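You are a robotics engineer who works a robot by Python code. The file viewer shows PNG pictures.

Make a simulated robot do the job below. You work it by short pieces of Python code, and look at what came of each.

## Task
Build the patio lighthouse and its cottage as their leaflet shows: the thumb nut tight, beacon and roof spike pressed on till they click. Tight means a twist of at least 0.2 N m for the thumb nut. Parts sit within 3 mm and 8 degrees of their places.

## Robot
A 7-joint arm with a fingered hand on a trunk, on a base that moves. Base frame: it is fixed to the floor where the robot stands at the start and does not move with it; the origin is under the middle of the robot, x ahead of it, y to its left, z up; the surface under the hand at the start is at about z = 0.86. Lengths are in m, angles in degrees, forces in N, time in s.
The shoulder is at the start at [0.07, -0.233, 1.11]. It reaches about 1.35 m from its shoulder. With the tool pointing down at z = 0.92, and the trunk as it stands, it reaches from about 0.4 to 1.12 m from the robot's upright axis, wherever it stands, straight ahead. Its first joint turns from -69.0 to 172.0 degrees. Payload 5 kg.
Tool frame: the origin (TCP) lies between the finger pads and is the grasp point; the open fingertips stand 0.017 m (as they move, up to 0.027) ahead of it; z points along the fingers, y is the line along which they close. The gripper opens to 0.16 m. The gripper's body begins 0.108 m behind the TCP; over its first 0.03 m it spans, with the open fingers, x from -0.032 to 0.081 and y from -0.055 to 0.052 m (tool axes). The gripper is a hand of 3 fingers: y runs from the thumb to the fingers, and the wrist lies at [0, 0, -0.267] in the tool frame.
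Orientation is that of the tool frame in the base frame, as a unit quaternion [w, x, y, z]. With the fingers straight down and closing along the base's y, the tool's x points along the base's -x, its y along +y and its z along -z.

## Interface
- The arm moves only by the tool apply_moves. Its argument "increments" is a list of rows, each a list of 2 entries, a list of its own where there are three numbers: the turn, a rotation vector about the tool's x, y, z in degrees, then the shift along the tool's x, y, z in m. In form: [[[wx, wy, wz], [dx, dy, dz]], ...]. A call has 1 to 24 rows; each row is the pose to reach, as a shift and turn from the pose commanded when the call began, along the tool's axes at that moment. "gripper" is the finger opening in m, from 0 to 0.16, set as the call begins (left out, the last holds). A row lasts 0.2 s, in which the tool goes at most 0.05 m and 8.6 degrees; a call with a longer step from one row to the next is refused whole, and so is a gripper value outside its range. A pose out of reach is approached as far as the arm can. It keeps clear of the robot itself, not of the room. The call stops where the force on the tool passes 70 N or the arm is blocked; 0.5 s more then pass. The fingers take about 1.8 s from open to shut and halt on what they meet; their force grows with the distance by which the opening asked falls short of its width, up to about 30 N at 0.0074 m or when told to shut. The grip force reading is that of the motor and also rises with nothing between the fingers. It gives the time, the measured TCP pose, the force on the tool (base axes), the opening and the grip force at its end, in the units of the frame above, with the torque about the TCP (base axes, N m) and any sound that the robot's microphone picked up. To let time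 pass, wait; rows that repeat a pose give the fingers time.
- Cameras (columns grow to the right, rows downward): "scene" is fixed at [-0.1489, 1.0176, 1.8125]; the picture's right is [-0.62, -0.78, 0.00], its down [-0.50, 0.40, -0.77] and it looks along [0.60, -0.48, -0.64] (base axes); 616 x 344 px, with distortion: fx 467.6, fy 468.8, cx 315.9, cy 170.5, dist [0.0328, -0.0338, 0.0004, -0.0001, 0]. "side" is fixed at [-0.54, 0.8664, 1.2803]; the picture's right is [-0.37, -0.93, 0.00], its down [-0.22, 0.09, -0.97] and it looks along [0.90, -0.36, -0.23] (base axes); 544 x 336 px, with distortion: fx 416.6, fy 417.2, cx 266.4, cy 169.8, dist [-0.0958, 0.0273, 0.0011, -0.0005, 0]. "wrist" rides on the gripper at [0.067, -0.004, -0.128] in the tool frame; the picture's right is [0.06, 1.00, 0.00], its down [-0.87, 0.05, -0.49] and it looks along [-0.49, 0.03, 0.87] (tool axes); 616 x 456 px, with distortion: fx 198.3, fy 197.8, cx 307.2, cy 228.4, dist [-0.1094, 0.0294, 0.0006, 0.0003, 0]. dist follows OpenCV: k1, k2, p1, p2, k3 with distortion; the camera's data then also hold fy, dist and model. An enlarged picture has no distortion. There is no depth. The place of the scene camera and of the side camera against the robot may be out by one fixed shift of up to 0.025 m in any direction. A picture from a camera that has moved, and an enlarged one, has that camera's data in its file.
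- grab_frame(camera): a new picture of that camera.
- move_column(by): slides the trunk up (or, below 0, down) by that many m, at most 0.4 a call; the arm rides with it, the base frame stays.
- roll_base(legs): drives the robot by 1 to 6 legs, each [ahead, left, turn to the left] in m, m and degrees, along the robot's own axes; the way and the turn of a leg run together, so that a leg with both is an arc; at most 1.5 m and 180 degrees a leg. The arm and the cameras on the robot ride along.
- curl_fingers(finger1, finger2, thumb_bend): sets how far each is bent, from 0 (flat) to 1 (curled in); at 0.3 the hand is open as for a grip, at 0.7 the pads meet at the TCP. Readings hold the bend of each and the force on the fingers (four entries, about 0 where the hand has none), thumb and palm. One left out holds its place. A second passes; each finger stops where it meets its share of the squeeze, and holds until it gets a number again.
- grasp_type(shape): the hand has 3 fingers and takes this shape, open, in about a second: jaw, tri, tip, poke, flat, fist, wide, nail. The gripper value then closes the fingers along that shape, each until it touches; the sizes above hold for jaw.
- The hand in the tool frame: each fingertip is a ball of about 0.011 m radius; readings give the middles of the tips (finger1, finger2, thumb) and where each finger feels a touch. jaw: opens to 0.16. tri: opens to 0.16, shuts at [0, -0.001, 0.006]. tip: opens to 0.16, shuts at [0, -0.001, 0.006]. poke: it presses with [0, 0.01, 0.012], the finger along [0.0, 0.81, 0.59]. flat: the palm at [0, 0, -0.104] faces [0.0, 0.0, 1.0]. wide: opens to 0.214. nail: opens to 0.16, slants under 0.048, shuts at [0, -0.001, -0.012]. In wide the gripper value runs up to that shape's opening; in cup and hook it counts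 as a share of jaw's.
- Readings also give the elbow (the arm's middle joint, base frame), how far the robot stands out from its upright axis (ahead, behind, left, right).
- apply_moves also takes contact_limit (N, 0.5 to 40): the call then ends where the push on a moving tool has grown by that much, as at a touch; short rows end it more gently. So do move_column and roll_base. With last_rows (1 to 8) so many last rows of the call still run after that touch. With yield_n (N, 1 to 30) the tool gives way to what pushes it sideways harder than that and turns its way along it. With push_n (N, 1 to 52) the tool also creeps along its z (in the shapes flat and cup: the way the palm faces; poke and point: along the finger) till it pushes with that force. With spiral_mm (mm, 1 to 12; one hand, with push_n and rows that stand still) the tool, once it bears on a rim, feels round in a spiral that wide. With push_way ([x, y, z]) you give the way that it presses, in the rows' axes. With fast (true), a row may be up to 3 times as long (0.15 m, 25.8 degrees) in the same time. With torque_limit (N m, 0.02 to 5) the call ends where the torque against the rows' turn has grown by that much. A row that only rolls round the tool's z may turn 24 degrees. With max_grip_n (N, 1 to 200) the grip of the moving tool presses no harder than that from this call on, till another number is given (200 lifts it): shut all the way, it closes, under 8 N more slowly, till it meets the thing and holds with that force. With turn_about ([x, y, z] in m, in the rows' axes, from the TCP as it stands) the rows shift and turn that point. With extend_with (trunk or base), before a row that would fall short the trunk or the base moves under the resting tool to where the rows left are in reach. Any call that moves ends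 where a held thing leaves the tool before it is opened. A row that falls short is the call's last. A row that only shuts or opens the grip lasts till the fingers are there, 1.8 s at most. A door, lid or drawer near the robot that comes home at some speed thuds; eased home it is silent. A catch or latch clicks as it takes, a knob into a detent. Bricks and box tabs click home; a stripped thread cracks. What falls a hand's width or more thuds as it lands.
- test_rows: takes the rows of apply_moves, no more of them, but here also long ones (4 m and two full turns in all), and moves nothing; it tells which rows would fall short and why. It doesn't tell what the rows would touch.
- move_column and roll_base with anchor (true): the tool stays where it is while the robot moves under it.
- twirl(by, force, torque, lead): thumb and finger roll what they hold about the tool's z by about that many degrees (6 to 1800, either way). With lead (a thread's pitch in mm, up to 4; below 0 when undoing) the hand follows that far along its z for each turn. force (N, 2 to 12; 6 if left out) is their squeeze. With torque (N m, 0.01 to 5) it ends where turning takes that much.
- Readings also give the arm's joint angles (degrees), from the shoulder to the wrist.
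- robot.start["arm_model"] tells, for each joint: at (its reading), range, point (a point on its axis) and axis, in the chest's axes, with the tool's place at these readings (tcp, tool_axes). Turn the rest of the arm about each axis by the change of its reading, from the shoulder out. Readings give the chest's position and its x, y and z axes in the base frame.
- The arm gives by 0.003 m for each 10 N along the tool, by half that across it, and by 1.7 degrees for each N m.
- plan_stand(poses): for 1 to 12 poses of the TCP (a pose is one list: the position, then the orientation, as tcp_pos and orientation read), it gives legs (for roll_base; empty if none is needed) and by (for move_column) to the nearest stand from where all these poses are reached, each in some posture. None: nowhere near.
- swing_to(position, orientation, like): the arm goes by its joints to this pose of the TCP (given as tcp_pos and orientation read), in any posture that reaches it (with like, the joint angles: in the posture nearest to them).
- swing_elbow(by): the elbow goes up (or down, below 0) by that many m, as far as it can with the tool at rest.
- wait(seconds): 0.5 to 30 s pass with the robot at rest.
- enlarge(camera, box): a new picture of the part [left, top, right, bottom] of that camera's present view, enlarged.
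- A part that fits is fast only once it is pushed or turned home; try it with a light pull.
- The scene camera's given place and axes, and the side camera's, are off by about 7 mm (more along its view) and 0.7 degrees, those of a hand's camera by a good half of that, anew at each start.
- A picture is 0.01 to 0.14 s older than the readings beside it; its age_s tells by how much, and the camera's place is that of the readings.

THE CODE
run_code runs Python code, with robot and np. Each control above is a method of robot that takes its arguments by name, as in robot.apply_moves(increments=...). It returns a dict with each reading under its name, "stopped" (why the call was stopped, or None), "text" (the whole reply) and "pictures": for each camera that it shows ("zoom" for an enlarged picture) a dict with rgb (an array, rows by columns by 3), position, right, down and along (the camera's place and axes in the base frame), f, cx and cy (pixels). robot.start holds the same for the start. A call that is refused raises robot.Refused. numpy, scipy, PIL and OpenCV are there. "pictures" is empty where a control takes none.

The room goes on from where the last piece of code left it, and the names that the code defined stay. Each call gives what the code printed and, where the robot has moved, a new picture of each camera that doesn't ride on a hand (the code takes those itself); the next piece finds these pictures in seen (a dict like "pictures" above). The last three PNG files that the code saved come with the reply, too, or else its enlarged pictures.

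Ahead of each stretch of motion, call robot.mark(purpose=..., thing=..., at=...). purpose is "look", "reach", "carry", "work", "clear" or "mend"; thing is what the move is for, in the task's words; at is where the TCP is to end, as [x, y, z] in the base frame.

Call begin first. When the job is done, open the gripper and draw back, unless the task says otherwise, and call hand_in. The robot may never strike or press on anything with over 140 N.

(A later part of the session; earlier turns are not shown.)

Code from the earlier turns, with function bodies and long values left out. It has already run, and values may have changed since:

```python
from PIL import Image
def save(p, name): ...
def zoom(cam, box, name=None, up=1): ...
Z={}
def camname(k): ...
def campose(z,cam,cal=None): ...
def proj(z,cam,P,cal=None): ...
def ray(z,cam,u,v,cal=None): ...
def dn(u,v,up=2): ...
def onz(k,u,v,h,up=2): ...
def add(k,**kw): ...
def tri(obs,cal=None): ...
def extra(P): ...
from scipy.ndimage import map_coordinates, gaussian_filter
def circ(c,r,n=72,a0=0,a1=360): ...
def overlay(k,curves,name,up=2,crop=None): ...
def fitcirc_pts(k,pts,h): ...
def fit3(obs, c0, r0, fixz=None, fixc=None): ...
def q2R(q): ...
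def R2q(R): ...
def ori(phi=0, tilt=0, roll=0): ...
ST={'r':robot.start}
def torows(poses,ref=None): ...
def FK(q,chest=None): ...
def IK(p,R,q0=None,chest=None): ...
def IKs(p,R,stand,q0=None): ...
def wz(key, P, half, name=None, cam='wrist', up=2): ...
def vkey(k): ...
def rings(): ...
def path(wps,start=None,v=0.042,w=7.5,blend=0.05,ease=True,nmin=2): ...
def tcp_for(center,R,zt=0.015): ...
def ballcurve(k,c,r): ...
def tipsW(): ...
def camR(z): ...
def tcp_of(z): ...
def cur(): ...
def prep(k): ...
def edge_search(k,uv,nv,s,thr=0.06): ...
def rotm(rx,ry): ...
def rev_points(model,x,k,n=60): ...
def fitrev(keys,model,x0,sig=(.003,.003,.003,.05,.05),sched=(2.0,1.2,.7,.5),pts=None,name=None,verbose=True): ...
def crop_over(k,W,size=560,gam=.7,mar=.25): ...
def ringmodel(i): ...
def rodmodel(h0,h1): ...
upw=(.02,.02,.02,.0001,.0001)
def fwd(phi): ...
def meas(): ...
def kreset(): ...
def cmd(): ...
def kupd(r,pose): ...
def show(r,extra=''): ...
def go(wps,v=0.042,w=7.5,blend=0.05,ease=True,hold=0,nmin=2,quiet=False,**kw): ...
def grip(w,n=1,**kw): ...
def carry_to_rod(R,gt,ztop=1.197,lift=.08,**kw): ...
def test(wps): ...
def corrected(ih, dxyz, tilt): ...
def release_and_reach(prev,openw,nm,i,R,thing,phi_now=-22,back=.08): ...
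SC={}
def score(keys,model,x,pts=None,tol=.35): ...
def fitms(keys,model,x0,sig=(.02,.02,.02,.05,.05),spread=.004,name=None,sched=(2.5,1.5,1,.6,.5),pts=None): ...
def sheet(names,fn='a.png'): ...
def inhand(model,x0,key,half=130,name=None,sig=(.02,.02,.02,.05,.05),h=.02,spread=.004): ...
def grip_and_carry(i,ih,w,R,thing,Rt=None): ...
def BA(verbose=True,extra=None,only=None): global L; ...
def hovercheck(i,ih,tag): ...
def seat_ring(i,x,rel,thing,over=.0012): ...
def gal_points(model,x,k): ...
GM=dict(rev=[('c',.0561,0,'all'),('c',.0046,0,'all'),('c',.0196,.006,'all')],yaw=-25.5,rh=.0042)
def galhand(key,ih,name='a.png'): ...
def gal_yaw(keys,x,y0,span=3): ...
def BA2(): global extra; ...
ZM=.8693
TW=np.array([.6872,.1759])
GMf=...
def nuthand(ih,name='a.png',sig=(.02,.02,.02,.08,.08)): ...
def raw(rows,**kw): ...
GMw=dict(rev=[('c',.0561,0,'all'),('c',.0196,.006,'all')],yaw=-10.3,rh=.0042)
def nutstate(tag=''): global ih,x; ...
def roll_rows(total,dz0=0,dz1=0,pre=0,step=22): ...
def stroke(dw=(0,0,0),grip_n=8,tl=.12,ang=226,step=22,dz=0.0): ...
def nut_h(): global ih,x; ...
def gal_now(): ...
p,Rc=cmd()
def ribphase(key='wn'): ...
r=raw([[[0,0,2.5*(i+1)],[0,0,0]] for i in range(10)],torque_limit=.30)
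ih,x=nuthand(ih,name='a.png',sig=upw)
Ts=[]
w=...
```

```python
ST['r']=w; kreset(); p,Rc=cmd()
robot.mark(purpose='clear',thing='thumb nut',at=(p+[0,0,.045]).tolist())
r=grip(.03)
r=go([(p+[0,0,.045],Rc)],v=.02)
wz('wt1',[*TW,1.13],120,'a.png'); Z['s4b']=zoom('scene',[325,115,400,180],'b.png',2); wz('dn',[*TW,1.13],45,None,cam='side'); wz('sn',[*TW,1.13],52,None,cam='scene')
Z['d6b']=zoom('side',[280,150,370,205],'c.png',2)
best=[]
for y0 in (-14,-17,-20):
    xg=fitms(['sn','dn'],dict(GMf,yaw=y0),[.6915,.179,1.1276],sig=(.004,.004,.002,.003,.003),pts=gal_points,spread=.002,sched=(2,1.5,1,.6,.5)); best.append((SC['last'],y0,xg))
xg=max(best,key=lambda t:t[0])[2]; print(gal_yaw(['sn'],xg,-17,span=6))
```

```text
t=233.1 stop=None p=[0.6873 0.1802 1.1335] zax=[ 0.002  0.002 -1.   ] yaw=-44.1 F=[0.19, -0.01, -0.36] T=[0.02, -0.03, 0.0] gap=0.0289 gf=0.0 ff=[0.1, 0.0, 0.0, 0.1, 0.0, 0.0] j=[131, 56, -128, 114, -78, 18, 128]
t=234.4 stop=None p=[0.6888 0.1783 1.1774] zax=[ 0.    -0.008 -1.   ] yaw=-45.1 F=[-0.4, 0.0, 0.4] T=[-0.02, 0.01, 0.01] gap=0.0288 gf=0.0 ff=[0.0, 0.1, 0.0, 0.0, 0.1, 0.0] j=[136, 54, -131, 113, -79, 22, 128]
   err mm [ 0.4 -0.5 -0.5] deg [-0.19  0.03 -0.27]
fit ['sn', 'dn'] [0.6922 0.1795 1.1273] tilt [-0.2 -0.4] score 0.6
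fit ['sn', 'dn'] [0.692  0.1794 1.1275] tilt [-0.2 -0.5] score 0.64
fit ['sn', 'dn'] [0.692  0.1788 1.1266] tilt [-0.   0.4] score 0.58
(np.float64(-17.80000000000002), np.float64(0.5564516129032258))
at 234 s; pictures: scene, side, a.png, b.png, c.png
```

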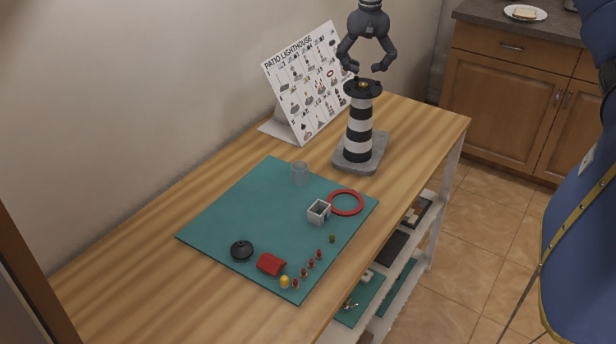

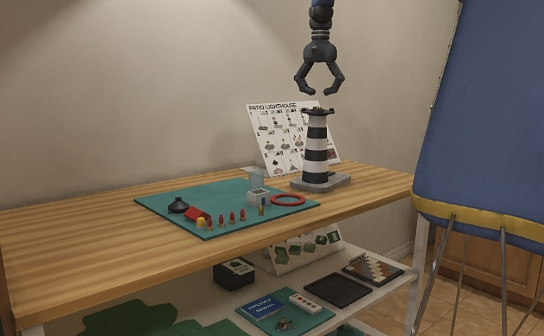

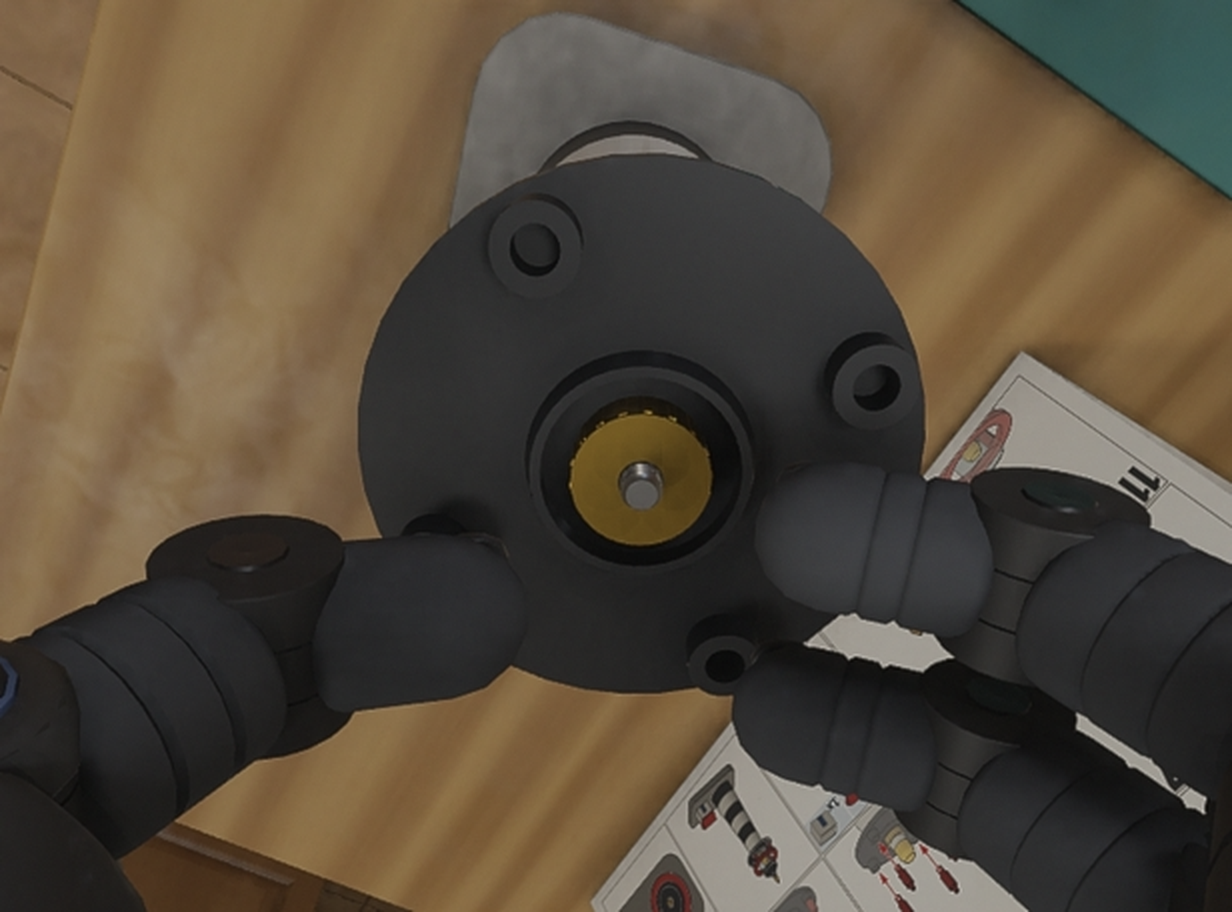

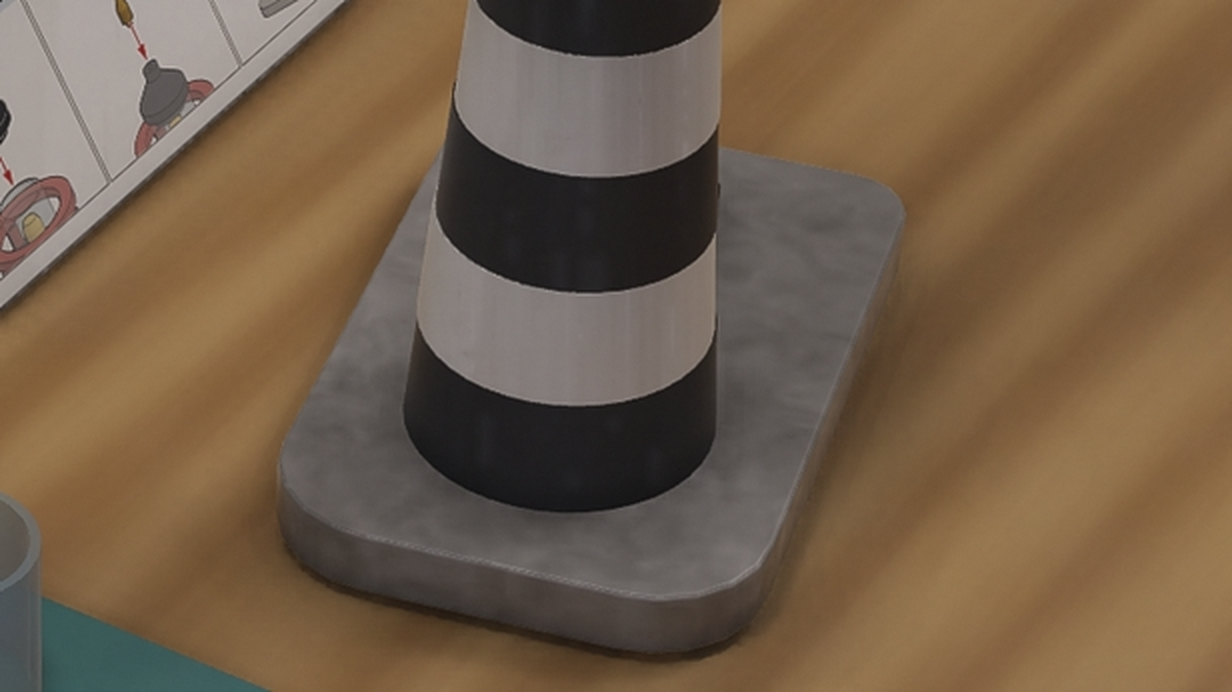

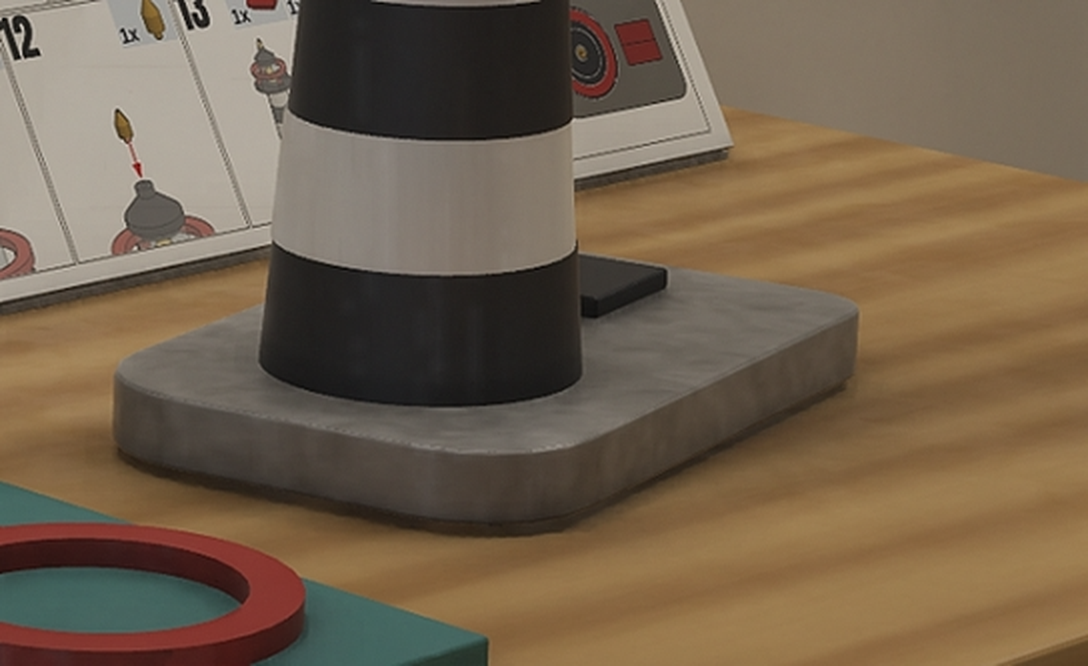

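```python
GMw['yaw']=-17.8
p,Rc=cur(); xw=fitms(['wt1'],GMw,np.r_[.691,.1795,1.128]+p-cmd()[0],sig=(.003,.003,.003,.005,.005),pts=gal_points,spread=.002); ihg=Rc.T@(xw[:3]-p); print(ihg, gal_yaw(['wt1'],xw,-17.8))
ih,x=nuthand(ihg-[0,0,.0104],name=None,sig=upw); ph0=ribphase(); print('rib phase',ph0)
p,Rc=cmd(); C=p+Rc@ihg; R=ori(-45,0); g=C-R@np.array([0,-.0007,.003])
robot.mark(purpose='mend',thing='gallery',at=g.tolist())
r=robot.grasp_type(shape='jaw'); ST['r']=r
r=go([(g,R)],v=.014,gripper=.126)
GM['yaw']=-17.8; ihg,xw=galhand('wgc',np.array([0,-.0007,.003]),None); print(ihg)
if np.abs(ihg-[0,-.0007,.003]).max()<.002:
    r=grip(.1045)
    r=raw([[[0,0,-a],[0,0,0]] for a in (1,2.2,3.6,5,6,6.4,6.4)],torque_limit=.15)
    GM['yaw']=-12; ihg,xw=galhand('wgc',ihg); print(gal_yaw(['wgc'],xw,-13,span=6))
    ih,x=nuthand(ihg-[0,0,.0104],name=None,sig=upw); print('rib phase',ribphase())
```

```text
fit ['wt1'] [0.6904 0.1794 1.1273] tilt [-0.1 -0. ] score 0.68
[0.0002 0.0023 0.0495] (np.float64(-17.80000000000001), np.float64(0.27419354838709675))
fit ['wn'] [0.6901 0.1796 1.137 ] tilt [-0. -0.] score 0.86
nut top in tool [0.0005 0.0022 0.0397] axis in tool [-0.0057 -0.0057 -1.    ]
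rib phase -7.039622743689635
t=237.0 stop=None p=[0.6904 0.18   1.1326] zax=[ 0.    -0.009 -1.   ] yaw=-45.2 F=[-0.6, 0.4, 0.6] T=[0.01, -0.05, 0.01] gap=0.125 gf=0.0 ff=[0.1, 0.1, 0.1, 0.1, 0.0, 0.0] j=[133, 54, -132, 114, -76, 19, 129]
   err mm [ 0.1 -0.4  0.3] deg [-0.14 -0.01 -0.05]
fit ['wgc'] [0.6908 0.1798 1.1275] tilt [-0.3 -0.1] score 0.74
[-0.0002  0.0001  0.0044]
t=238.5 stop=None p=[0.6907 0.1803 1.1326] zax=[ 0.    -0.009 -1.   ] yaw=-45.1 F=[0.31, 0.59, -0.08] T=[-0.06, 0.07, 0.05] gap=0.1033 gf=6.7 ff=[6.0, 6.6, 0.0, 0.0, 11.7, 0.0] j=[133, 54, -132, 114, -76, 19, 129]
   > touch: [[0.0102, 0.0538, 0.0071], [-0.0143, 0.0548, 0.0056], [-0.0005, -0.0554, 0.0055]]
t=240.5 stop=None p=[0.6901 0.1795 1.1327] zax=[ 0.006 -0.002 -1.   ] yaw=-39.1 F=[1.5, 0.5, -0.1] T=[-0.06, 0.04, -0.11] gap=0.1046 gf=0.6 ff=[0.8, 1.5, 0.0, 0.0, 1.2, 0.0] j=[133, 54, -133, 114, -75, 19, 123]
   > touch: [[0.0118, 0.0541, 0.0061], [-0.0138, 0.054, 0.006], [-0.0016, -0.0558, 0.0058]]
fit ['wgc'] [0.6905 0.1791 1.1277] tilt [-0.3  0. ] score 0.63
(np.float64(-17.600000000000005), np.float64(0.3951612903225806))
fit ['wn'] [0.6903 0.1794 1.1378] tilt [-0. -0.] score 0.89
nut top in tool [ 0.0004  0.0002 -0.0053] axis in tool [-0.006   0.0008 -1.    ]
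rib phase -5.822187506670299
at 241 s; pictures: scene, side, a.png
```

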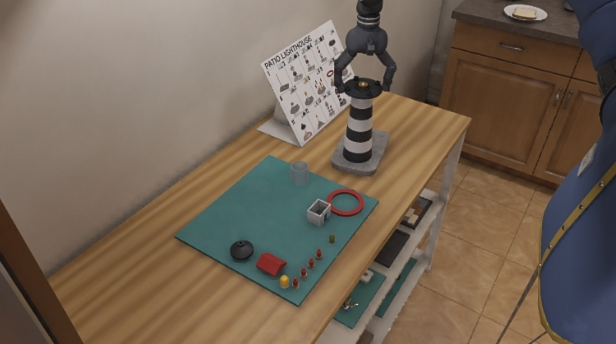

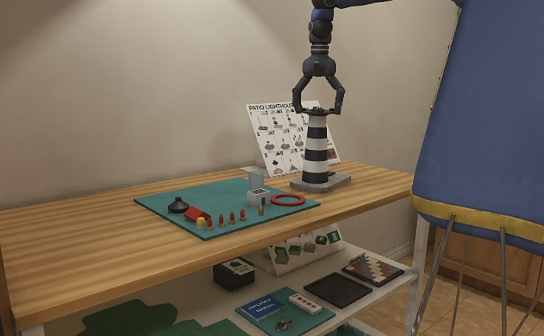

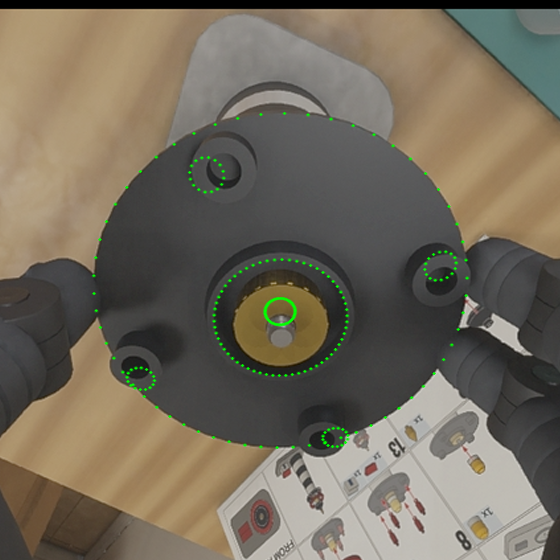

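```python
GM['yaw']=GMw['yaw']=GMf['yaw']=-17.7
ihg,xw=galhand('wgc',ihg,None); GA=cmd()[0]+cmd()[1]@ihg; print('gallery by cmd',GA)
bt=tri([('w7',*dn(857,517)),('s3',*dn(479,543)),('d3',*dn(437,345))]); print('beacon top',bt)
print('bottom',fit3([('s3',[(480,636),(443,603),(519,603)]),('d3',[(438,487),(386,471),(490,471)])],[*bt[:2],ZM],.011,fixc=bt[:2]))
print('band',fit3([('s3',[(480,619)]),('d3',[(438,451),(385,437),(490,437)])],[*bt[:2],ZM+.008],.011,fixc=bt[:2]))
print('shoulder',fit3([('d3',[(383,372),(489,372),(436,384)])],[*bt[:2],ZM+.022],.011,fixc=bt[:2]))
print('top r',fit3([('d3',[(398,347),(475,347),(436,338)]),('w7',[(836,517),(878,517)])],bt,.008,fixc=bt[:2]))
for n in ('p1','p2','p3','p4','rr1','rr2','spike','roofh'): print(n,L[n])
for nm,a,b,c in (('eaveFL',(836,588),(399,531),(371,383)),('eaveBL',(805,735),(231,440),(227,305))): print(nm,tri([('w7',*dn(*a)),('s3',*dn(*b)),('d3',*dn(*c))]))
print('eaveFR',tri([('w7',*dn(712,554)),('s3',*dn(500,412)),('d3',*dn(560,325))]))
P4=L['p4']
for nm,(u,v) in dict(pin_top=(542,339),shoulder=(542,376),bodybot=(543,457),holder_top=(544,468),holder_bot=(544,505)).items():
    p,d=ray(Z['d3'],'side',*dn(u,v)); rr={'pin_top':0,'shoulder':.006,'bodybot':.006,'holder_top':.009,'holder_bot':.009}[nm]
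    t=(np.linalg.norm(P4[:2]-p[:2])-rr)/np.linalg.norm(d[:2]); print(nm,round(((p+d*t)[2]-ZM)*1000,1))
sc=np.linalg.norm(P4-campose(Z['d3'],'side')[0])/Z['d3']['f']/2*1000; print('mm/px',sc,'pin',27*sc,'body',58*sc,'holder',83*sc)
Z['d3b']=zoom('side',[190,205,280,245],'a.png',2)
```

```text
fit ['wgc'] [0.6906 0.1791 1.1276] tilt [-0.3  0.1] score 0.71
gallery by cmd [0.6902 0.1795 1.1278]
beacon top [0.4302 0.6475 0.8966]
bottom (array([0.4302, 0.6475, 0.8692, 0.0108]), 0.71)
band (array([0.4302, 0.6475, 0.8773, 0.0112]), 0.42)
shoulder (array([0.4302, 0.6475, 0.8922, 0.0117]), 0.55)
top r (array([0.4302, 0.6475, 0.8955, 0.0081]), 0.48)
p1 [0.445  0.5312 0.9023]
p2 [0.4334 0.5641 0.9023]
p3 [0.4219 0.5969 0.9021]
p4 [0.41   0.6298 0.9023]
rr1 [0.467  0.6327 0.8996]
rr2 [0.5225 0.652  0.8996]
spike [0.467  0.4699 0.8984]
roofh [0.5785 0.6767 0.9082]
eaveFL [0.4588 0.6555 0.879 ]
eaveBL [0.5138 0.6757 0.8804]
eaveFR [0.4745 0.6096 0.881 ]
pin_top 33.4
shoulder 27.5
bodybot 9.7
holder_top 8.5
holder_bot 0.3
mm/px 0.21046997001449483 pin 5.68268919039136 body 12.2072582608407 holder 17.46900751120307
at 241 s; pictures: a.png
```

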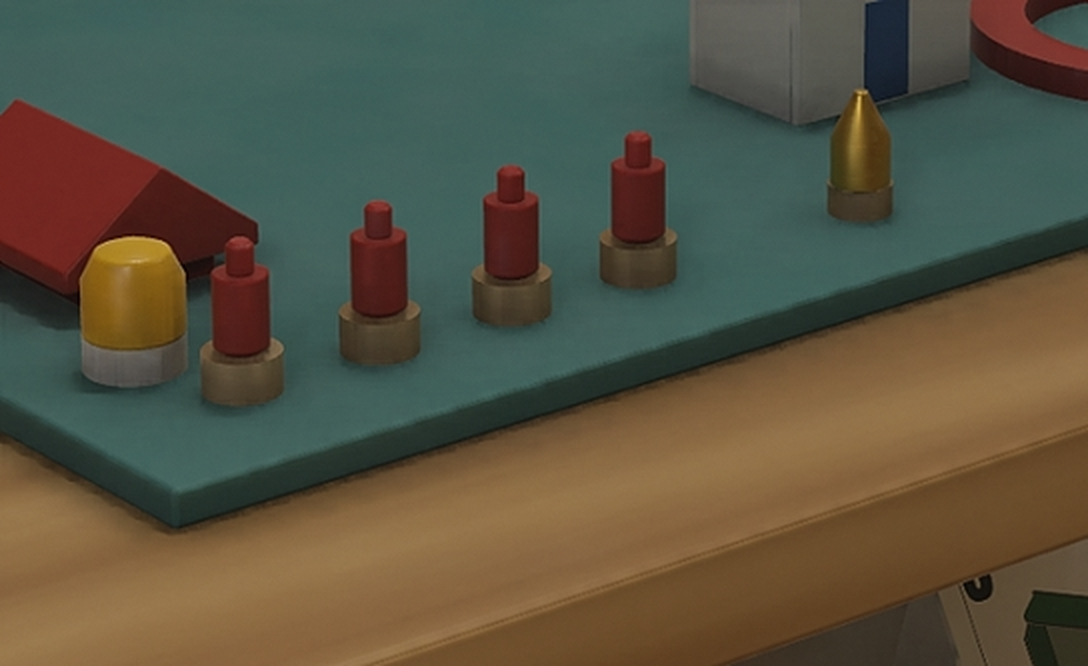

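```python
TW=GA[:2].copy(); TF=np.array([.6918,.1793]); BE=np.array([.4302,.6475,ZM])
p,Rc=cmd()
robot.mark(purpose='clear',thing='gallery',at=(p+[0,0,.05]).tolist())
grip(.125)
R=ori(24,0); IHB=np.array([0,.0042,.0235]); g=BE-R@IHB
robot.mark(purpose='reach',thing='beacon',at=g.tolist())
r=go([(p+[0,0,.05],Rc),(p+[-.05,.11,.05],ori(-25,0))],blend=.025,v=.035,quiet=True)
r=go([(g+[0,0,.16],R),(g+[0,0,.036],R)],gripper=.028); print(r['fingertips'])
BM=[('c',.0111,0,(-60,60)),('c',.0111,.008,(-60,60)),('s',.0112,0,.0113,.021),('c',.008,.027,(100,260))]
wz('wb',BE+[0,0,.015],60,'b.png'); x=fitms(['wb'],BM,BE+cur()[0]-cmd()[0],sig=(.01,.01,.0012,.0001,.0001),spread=.002,name='a.png',sched=(1.5,1,.5,.3)); p,Rc=cur(); ih=Rc.T@(x[:3]-p); print(ih)
```

```text
t=245.7 stop=None p=[0.6905 0.1797 1.1326] zax=[ 0.006 -0.001 -1.   ] yaw=-38.9 F=[0.01, 0.01, -0.09] T=[0.0, -0.03, 0.02] gap=0.1204 gf=0.1 ff=[0.0, 0.0, 0.1, 0.1, 0.0, 0.0] j=[133, 54, -133, 114, -75, 19, 123]
   err mm [ 0.1  0.5 -0.7] deg [-0.03  0.13 -0.02]
t=251.3 stop=None p=[0.43   0.6432 0.9301] zax=[ 0.001 -0.004 -1.   ] yaw=23.9 F=[0.3, -0.3, -0.8] T=[0.02, 0.0, -0.02] gap=0.0274 gf=0.1 ff=[0.1, 0.1, 0.0, 0.0, 0.0, 0.1] j=[108, 4, -123, 101, -56, 12, 102]
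   err mm [-1.4 -0.3  1. ] deg [-0.09 -0.03 -0.03]
[[0.0151, 0.024, 0.0059], [-0.0147, 0.0255, 0.0071], [0.0001, -0.0255, 0.0049]]
fit ['wb'] [0.4318 0.648  0.8644] tilt [-0.  0.] score 0.98
[-0.0031  0.0048  0.0654]
at 251 s; pictures: scene, side, b.png, a.png
```

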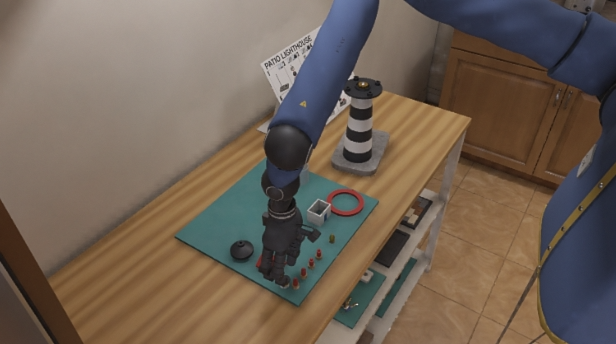

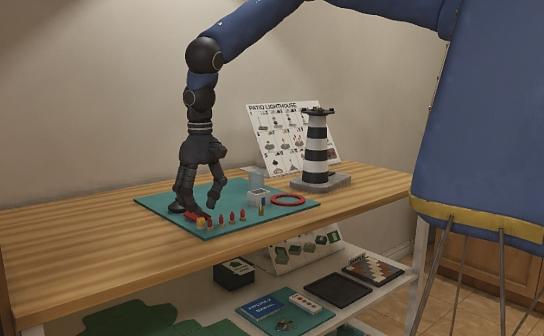

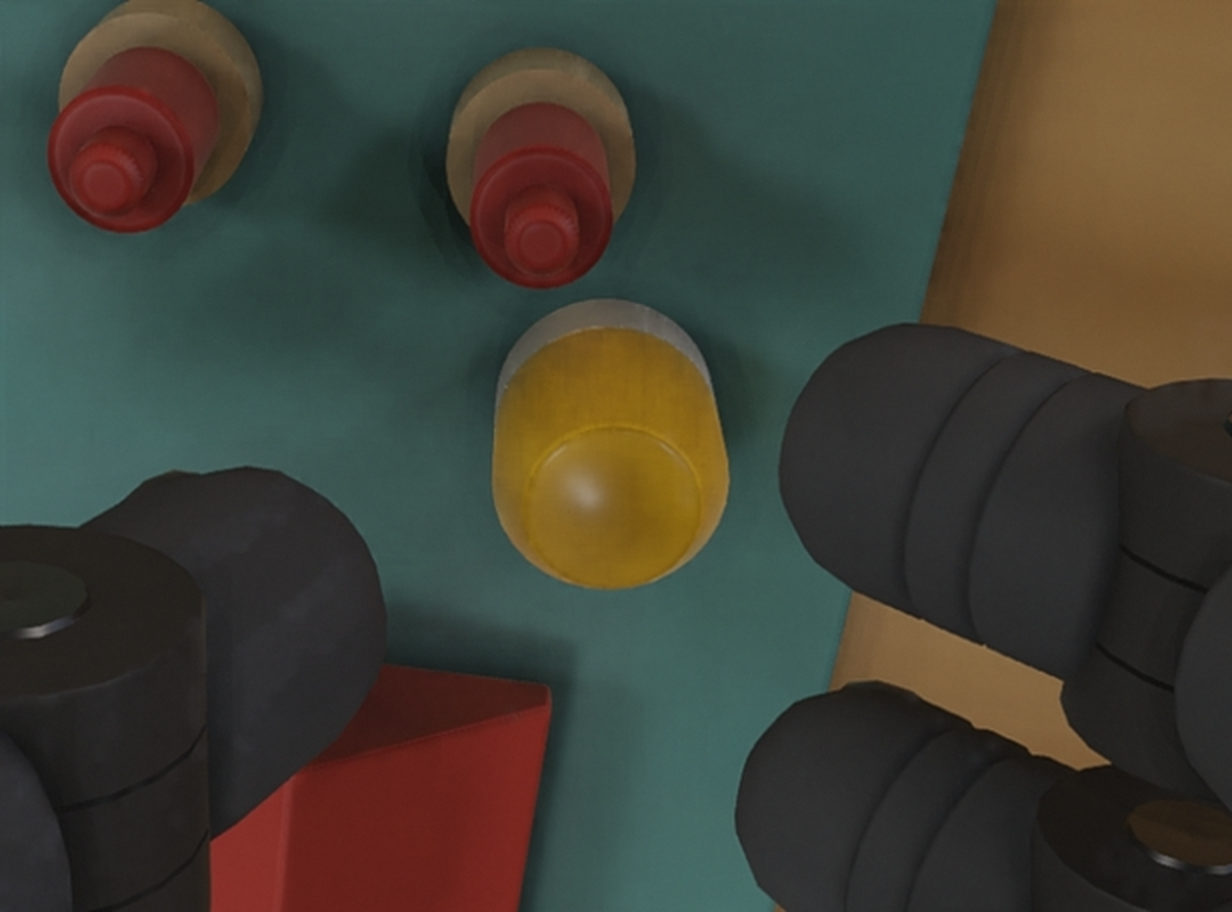

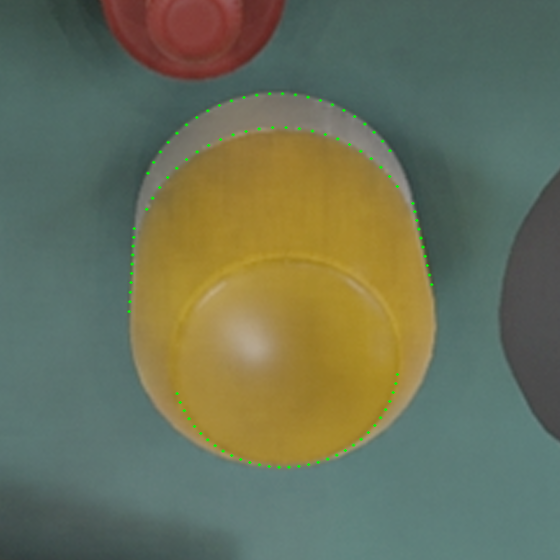

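```python
s=.975
BM=[('c',.0111*s,0,(-60,60)),('c',.0111*s,.008*s,(-60,60)),('s',.0112*s,0,.0113*s,.021*s),('c',.008*s,.027*s,(100,260))]
x=fitms(['wb'],BM,BE+cur()[0]-cmd()[0],sig=(.01,.01,.0012,.0001,.0001),spread=.002,sched=(1.5,1,.5,.3)); p,Rc=cur(); ih=Rc.T@(x[:3]-p); print(ih)
dz=cur()[0][2]-cmd()[0][2]
print('post shoulder',fit3([('wb',[(470,216),(541,147),(613,216),(541,288)])],L['p4'],.006,fixz=ZM+.0275+dz))
print('post pin',fit3([('wb',[(505,232),(578,232),(541,275)])],L['p4'],.003,fixz=ZM+.032+dz))
p,Rc=cmd(); g=p+Rc@(ih-IHB-[.0008,0,0]); print(g)
r=go([(g+[0,0,.02],R),(g,R)],v=.012,blend=.005)
r=grip(.0072,n=3); print(r['fingertips'])
def behand(ih,name='a.png',sig=(.01,.01,.01,.05,.05)):
    p,Rc=cur(); wz('wb',p+Rc@ih+[0,0,.014],55,None); x=fitms(['wb'],BM,p+Rc@ih,sig=sig,spread=.002,sched=(1.5,1,.5,.3),name=name); ih=Rc.T@(x[:3]-p)
    print('beacon bottom in tool',ih,'axis in tool',Rc.T@rotm(*x[3:])[:,2]); return ih,x
ih,x=behand(IHB)
```

```text
fit ['wb'] [0.4302 0.647  0.8693] tilt [-0.  0.] score 0.99
[-0.0013  0.0045  0.0605]
post shoulder (array([0.4095, 0.629 , 0.8968, 0.0058]), 0.09)
post pin (array([0.4098, 0.6292, 0.9013, 0.003 ]), 0.0)
[0.4323 0.6444 0.8928]
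t=252.7 stop=None p=[0.4339 0.6443 0.8914] zax=[ 0.003 -0.004 -1.   ] yaw=23.9 F=[-0.4, 0.6, 0.4] T=[0.01, 0.01, 0.0] gap=0.0274 gf=0.0 ff=[0.0, 0.0, 0.0, 0.0, 0.1, 0.0] j=[106, 3, -124, 100, -55, 10, 102]
   err mm [ 0.7 -0.  -0.6] deg [-0.08 -0.05 -0.04]
t=254.4 stop=None p=[0.434  0.6442 0.8918] zax=[ 0.003 -0.004 -1.   ] yaw=23.9 F=[-0.02, -0.03, 0.05] T=[0.03, -0.01, -0.01] gap=0.0109 gf=16.5 ff=[9.2, 7.3, 0.0, 0.1, 15.9, 0.0] j=[106, 3, -124, 100, -55, 10, 102]
   > touch: [[0.0093, 0.0114, 0.0062], [-0.0086, 0.012, 0.0066], [0.0007, -0.0055, 0.0039]]
[[0.0155, 0.0171, 0.0055], [-0.0155, 0.0146, 0.0067], [-0.0003, -0.0141, 0.0037]]
fit ['wb'] [0.4319 0.6477 0.8659] tilt [-4.3  0.5] score 0.75
beacon bottom in tool [0.0007 0.0051 0.0252] axis in tool [-0.0396  0.0618 -0.9973]
at 254 s; pictures: scene, side, a.png
```

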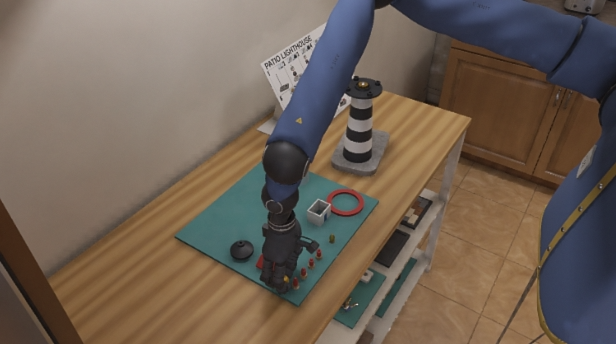

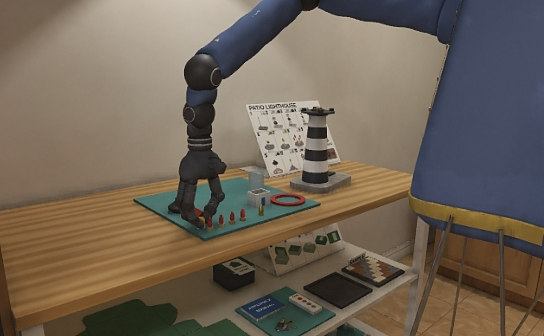

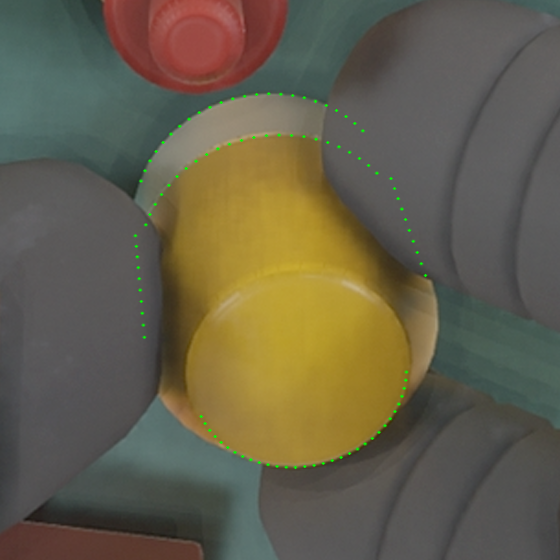

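```python
ih=np.array([.0005,.0052,.0225]); Rt=ori(-25,0); RT=np.array([*TW,1.1441])
gt=RT+[0,0,.008]-Rt@ih
robot.mark(purpose='carry',thing='beacon',at=(gt-[0,0,.014]).tolist())
r=carry_to_rod(Rt,gt,ztop=1.195,lift=.08); print(r['fingertips'])
ih,x=behand(ih,name='1')
wz('wt1',[*TW,1.13],135,None)
xw=fitms(['wt1'],GMw,np.r_[TW,1.128]+cur()[0]-cmd()[0],sig=(.003,.003,.003,.005,.005),pts=gal_points,spread=.002)
print('beacon bottom - rod top (wrist)',((x[:3]-xw[:3]-[-.0005,.0002,.0164])*1000).round(1))
wz('dn',RT+[0,0,.01],45,None,cam='side'); wz('sn',RT+[0,0,.01],52,None,cam='scene')
def bigcrop(k,P,half,name,scale=5,gam=.75):
    u,v=proj(Z[k],camname(k),P)[0]; im=Image.fromarray(Z[k]['rgb']).crop((int(u-half),int(v-half*.7),int(u+half),int(v+half*.7)))
    im=im.resize((im.width*scale,im.height*scale),Image.LANCZOS).point(lambda v:int(255*(v/255)**gam)); im.save(name); return int(u-half),int(v-half*.7)
print(bigcrop('dn',RT+[0,0,.01],80,'b.png'),bigcrop('sn',RT+[0,0,.01],80,'c.png')); sheet('1')
```

```text
t=258.7 stop=None p=[0.6916 0.1738 1.1728] zax=[-0.005  0.003 -1.   ] yaw=-24.9 F=[0.8, -0.1, -0.2] T=[0.03, 0.01, 0.01] gap=0.0111 gf=17.0 ff=[9.5, 7.4, 0.0, 0.0, 13.9, 0.0] j=[137, 54, -133, 113, -78, 23, 107]
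   > touch: [[0.0085, 0.012, 0.0058], [-0.0077, 0.012, 0.0059], [0.0009, -0.005, 0.0038]]
   err mm [ 2.5 -0.6 -1.4] deg [0.06 0.11 0.02]
[[0.0155, 0.0171, 0.0055], [-0.0155, 0.0146, 0.0067], [-0.0003, -0.0141, 0.0037]]
fit ['wb'] [0.6939 0.1783 1.1495] tilt [-2.1  2.4] score 0.76
beacon bottom in tool [0.0012 0.0052 0.023 ] axis in tool [-0.0167  0.0516 -0.9985]
fit ['wt1'] [0.6915 0.1786 1.1275] tilt [-0.4  0. ] score 0.53
beacon bottom - rod top (wrist) [ 2.9 -0.5  5.6]
(190, 112) (227, 116)
at 259 s; pictures: scene, side, b.png, c.png, a.png
```

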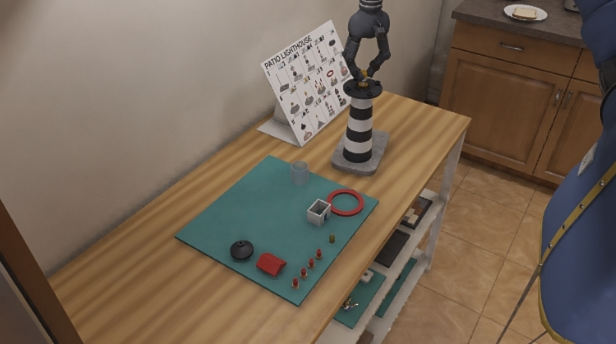

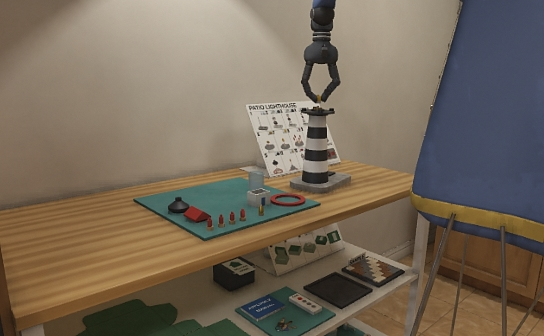

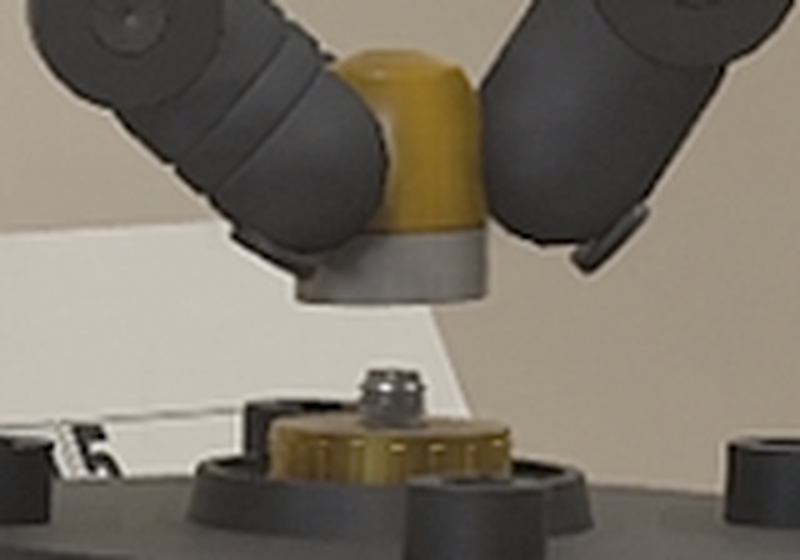

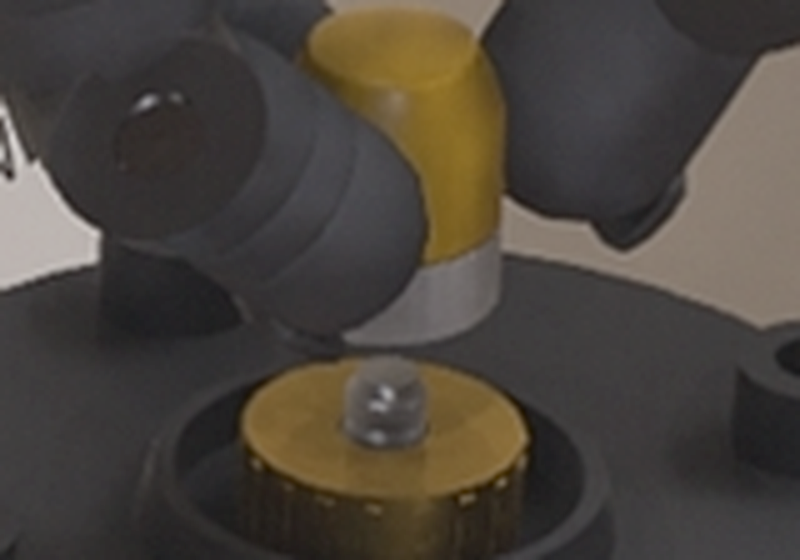

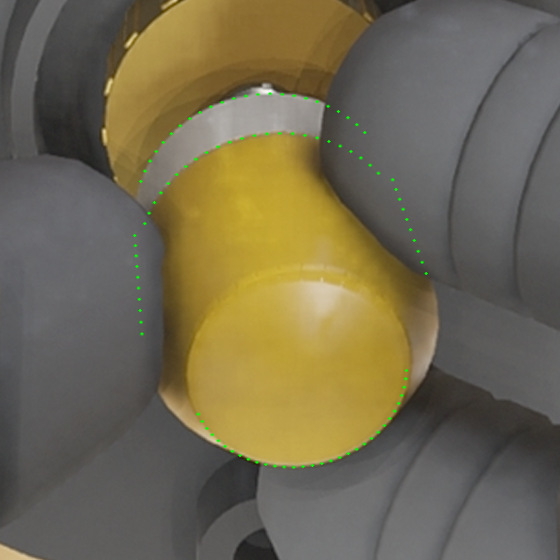

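```python
import inspect
print(BM)
print(cmd(),cur())
print([k for k in Z.keys()][-15:])
```

```text
[('c', 0.0108225, 0, (-60, 60)), ('c', 0.0108225, 0.0078, (-60, 60)), ('s', 0.01092, 0, 0.0110175, 0.020475), ('c', 0.0078, 0.026324999999999998, (100, 260))]
(array([0.6909, 0.1739, 1.1732]), array([[-0.9065,  0.4223, -0.0019],
       [ 0.4223,  0.9065,  0.0011],
       [ 0.0022,  0.0002, -1.    ]])) (array([0.6929, 0.173 , 1.1726]), array([[-0.9068,  0.4215, -0.0044],
       [ 0.4215,  0.9068,  0.0025],
       [ 0.005 ,  0.0004, -1.    ]]))
['wgc', 'dgb', 'sgb', 'wm1', 'sm1', 'dm1', 'wt1', 'wn', 'dn', 'sn', 's4b', 'd1b', 'd6b', 'd3b', 'wb']
at 259 s; pictures: none, as the robot has not moved
```

```python
P=np.array([0.691,0.179,1.148])
wz('sn',P,22,'a.png','scene'); wz('dn',P,22,'b.png','side'); wz('wn',P,45,'c.png','wrist')
print(RT, TW, TF)
```

```text
[0.6902 0.1795 1.1441] [0.6902 0.1795] [0.6918 0.1793]
at 259 s; pictures: a.png, b.png, c.png
```

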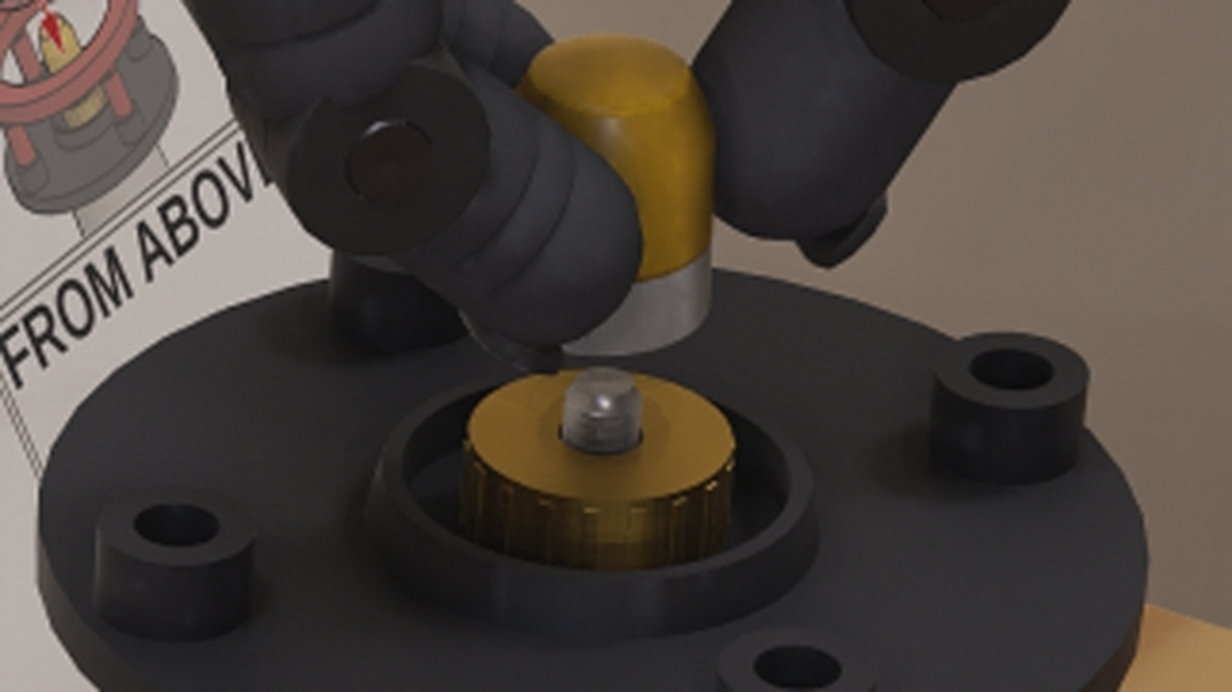

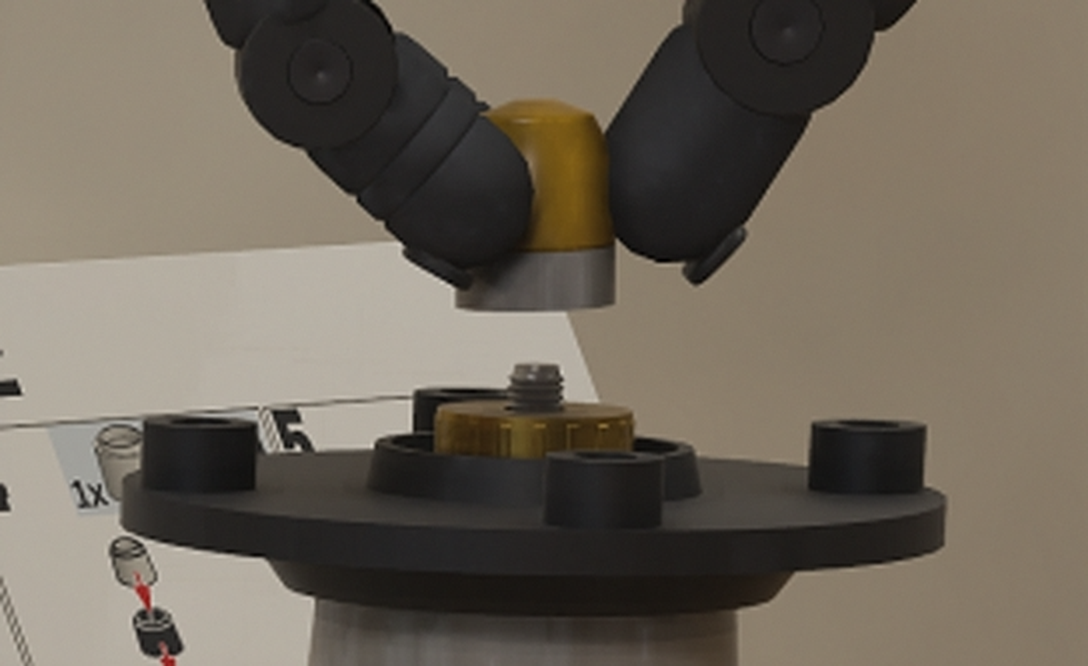

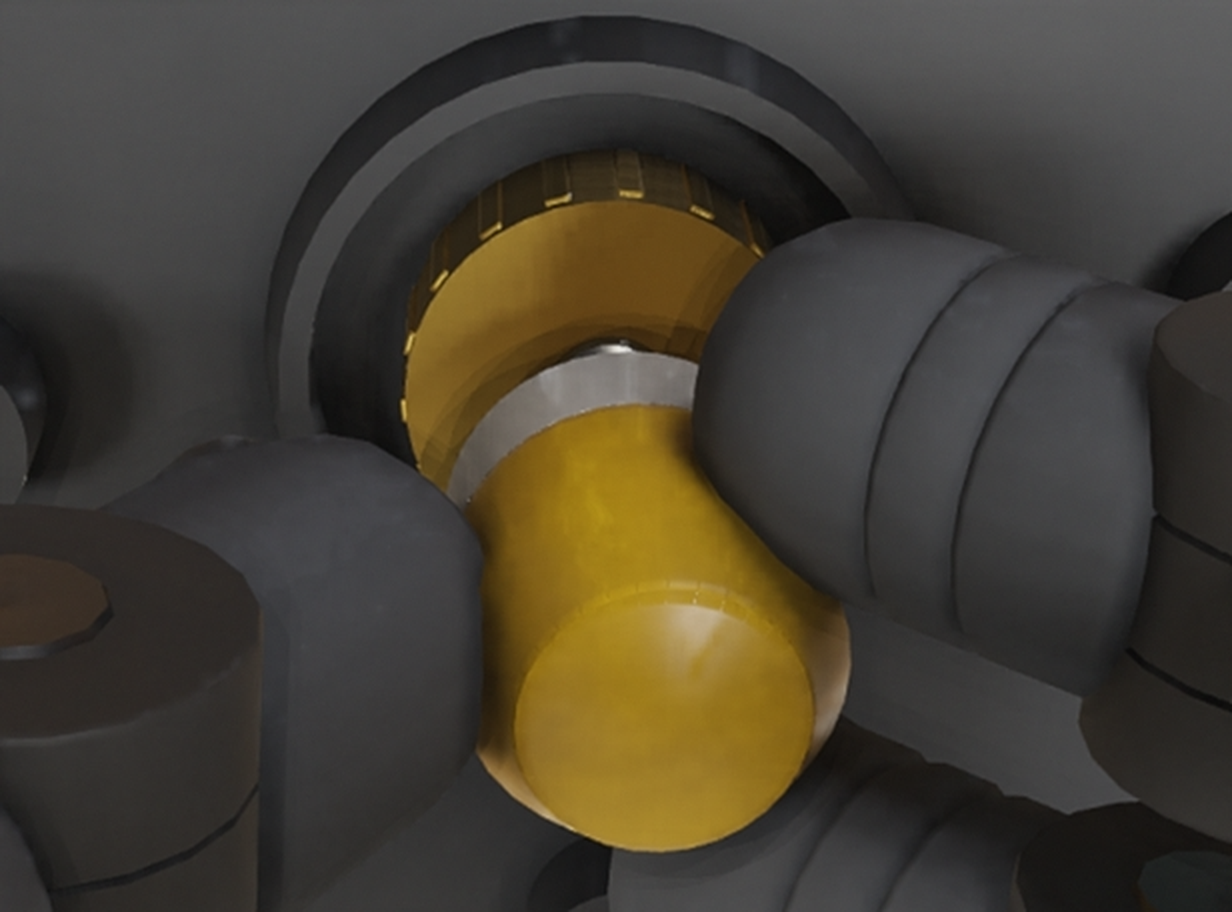

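```python
p,R=cmd()
p1=p+[-0.0013,0.0003,-0.005]; p2=p+[-0.0013,0.0003,-0.0155]
robot.mark(purpose='carry',thing='beacon',at=[float(a) for a in p2])
r=go([(p1,R),(p2,R)],v=0.003,blend=.002,contact_limit=3)
wz('sn',P,22,'a.png','scene'); wz('dn',P,22,'b.png','side');
```

```text
t=260.6 stop=stopped in row 7: the force on the tool changed by as much as was asked; the commanded pose now lies on the row's line, as far along as the tool got p=[0.6902 0.1751 1.1617] zax=[-0.004  0.003 -1.   ] yaw=-24.9 F=[-0.9, -2.0, 1.0] T=[0.0, 0.0, -0.03] gap=0.0112 gf=17.4 ff=[9.6, 8.3, 0.0, 0.1, 14.8, 0.1] j=[136, 54, -134, 114, -76, 22, 108]
   > touch: [[0.0091, 0.0125, 0.0054], [-0.0078, 0.0099, 0.0067], [0.0015, -0.006, 0.0034]]
   > stopped in row 7: the force on the tool changed by as much as was asked; the commanded pose now lies on the row's line, as far along as the tool got
   err mm [0.6 0.9 4. ] deg [0.13 0.15 0.08]
at 261 s; pictures: scene, side, a.png, b.png
```

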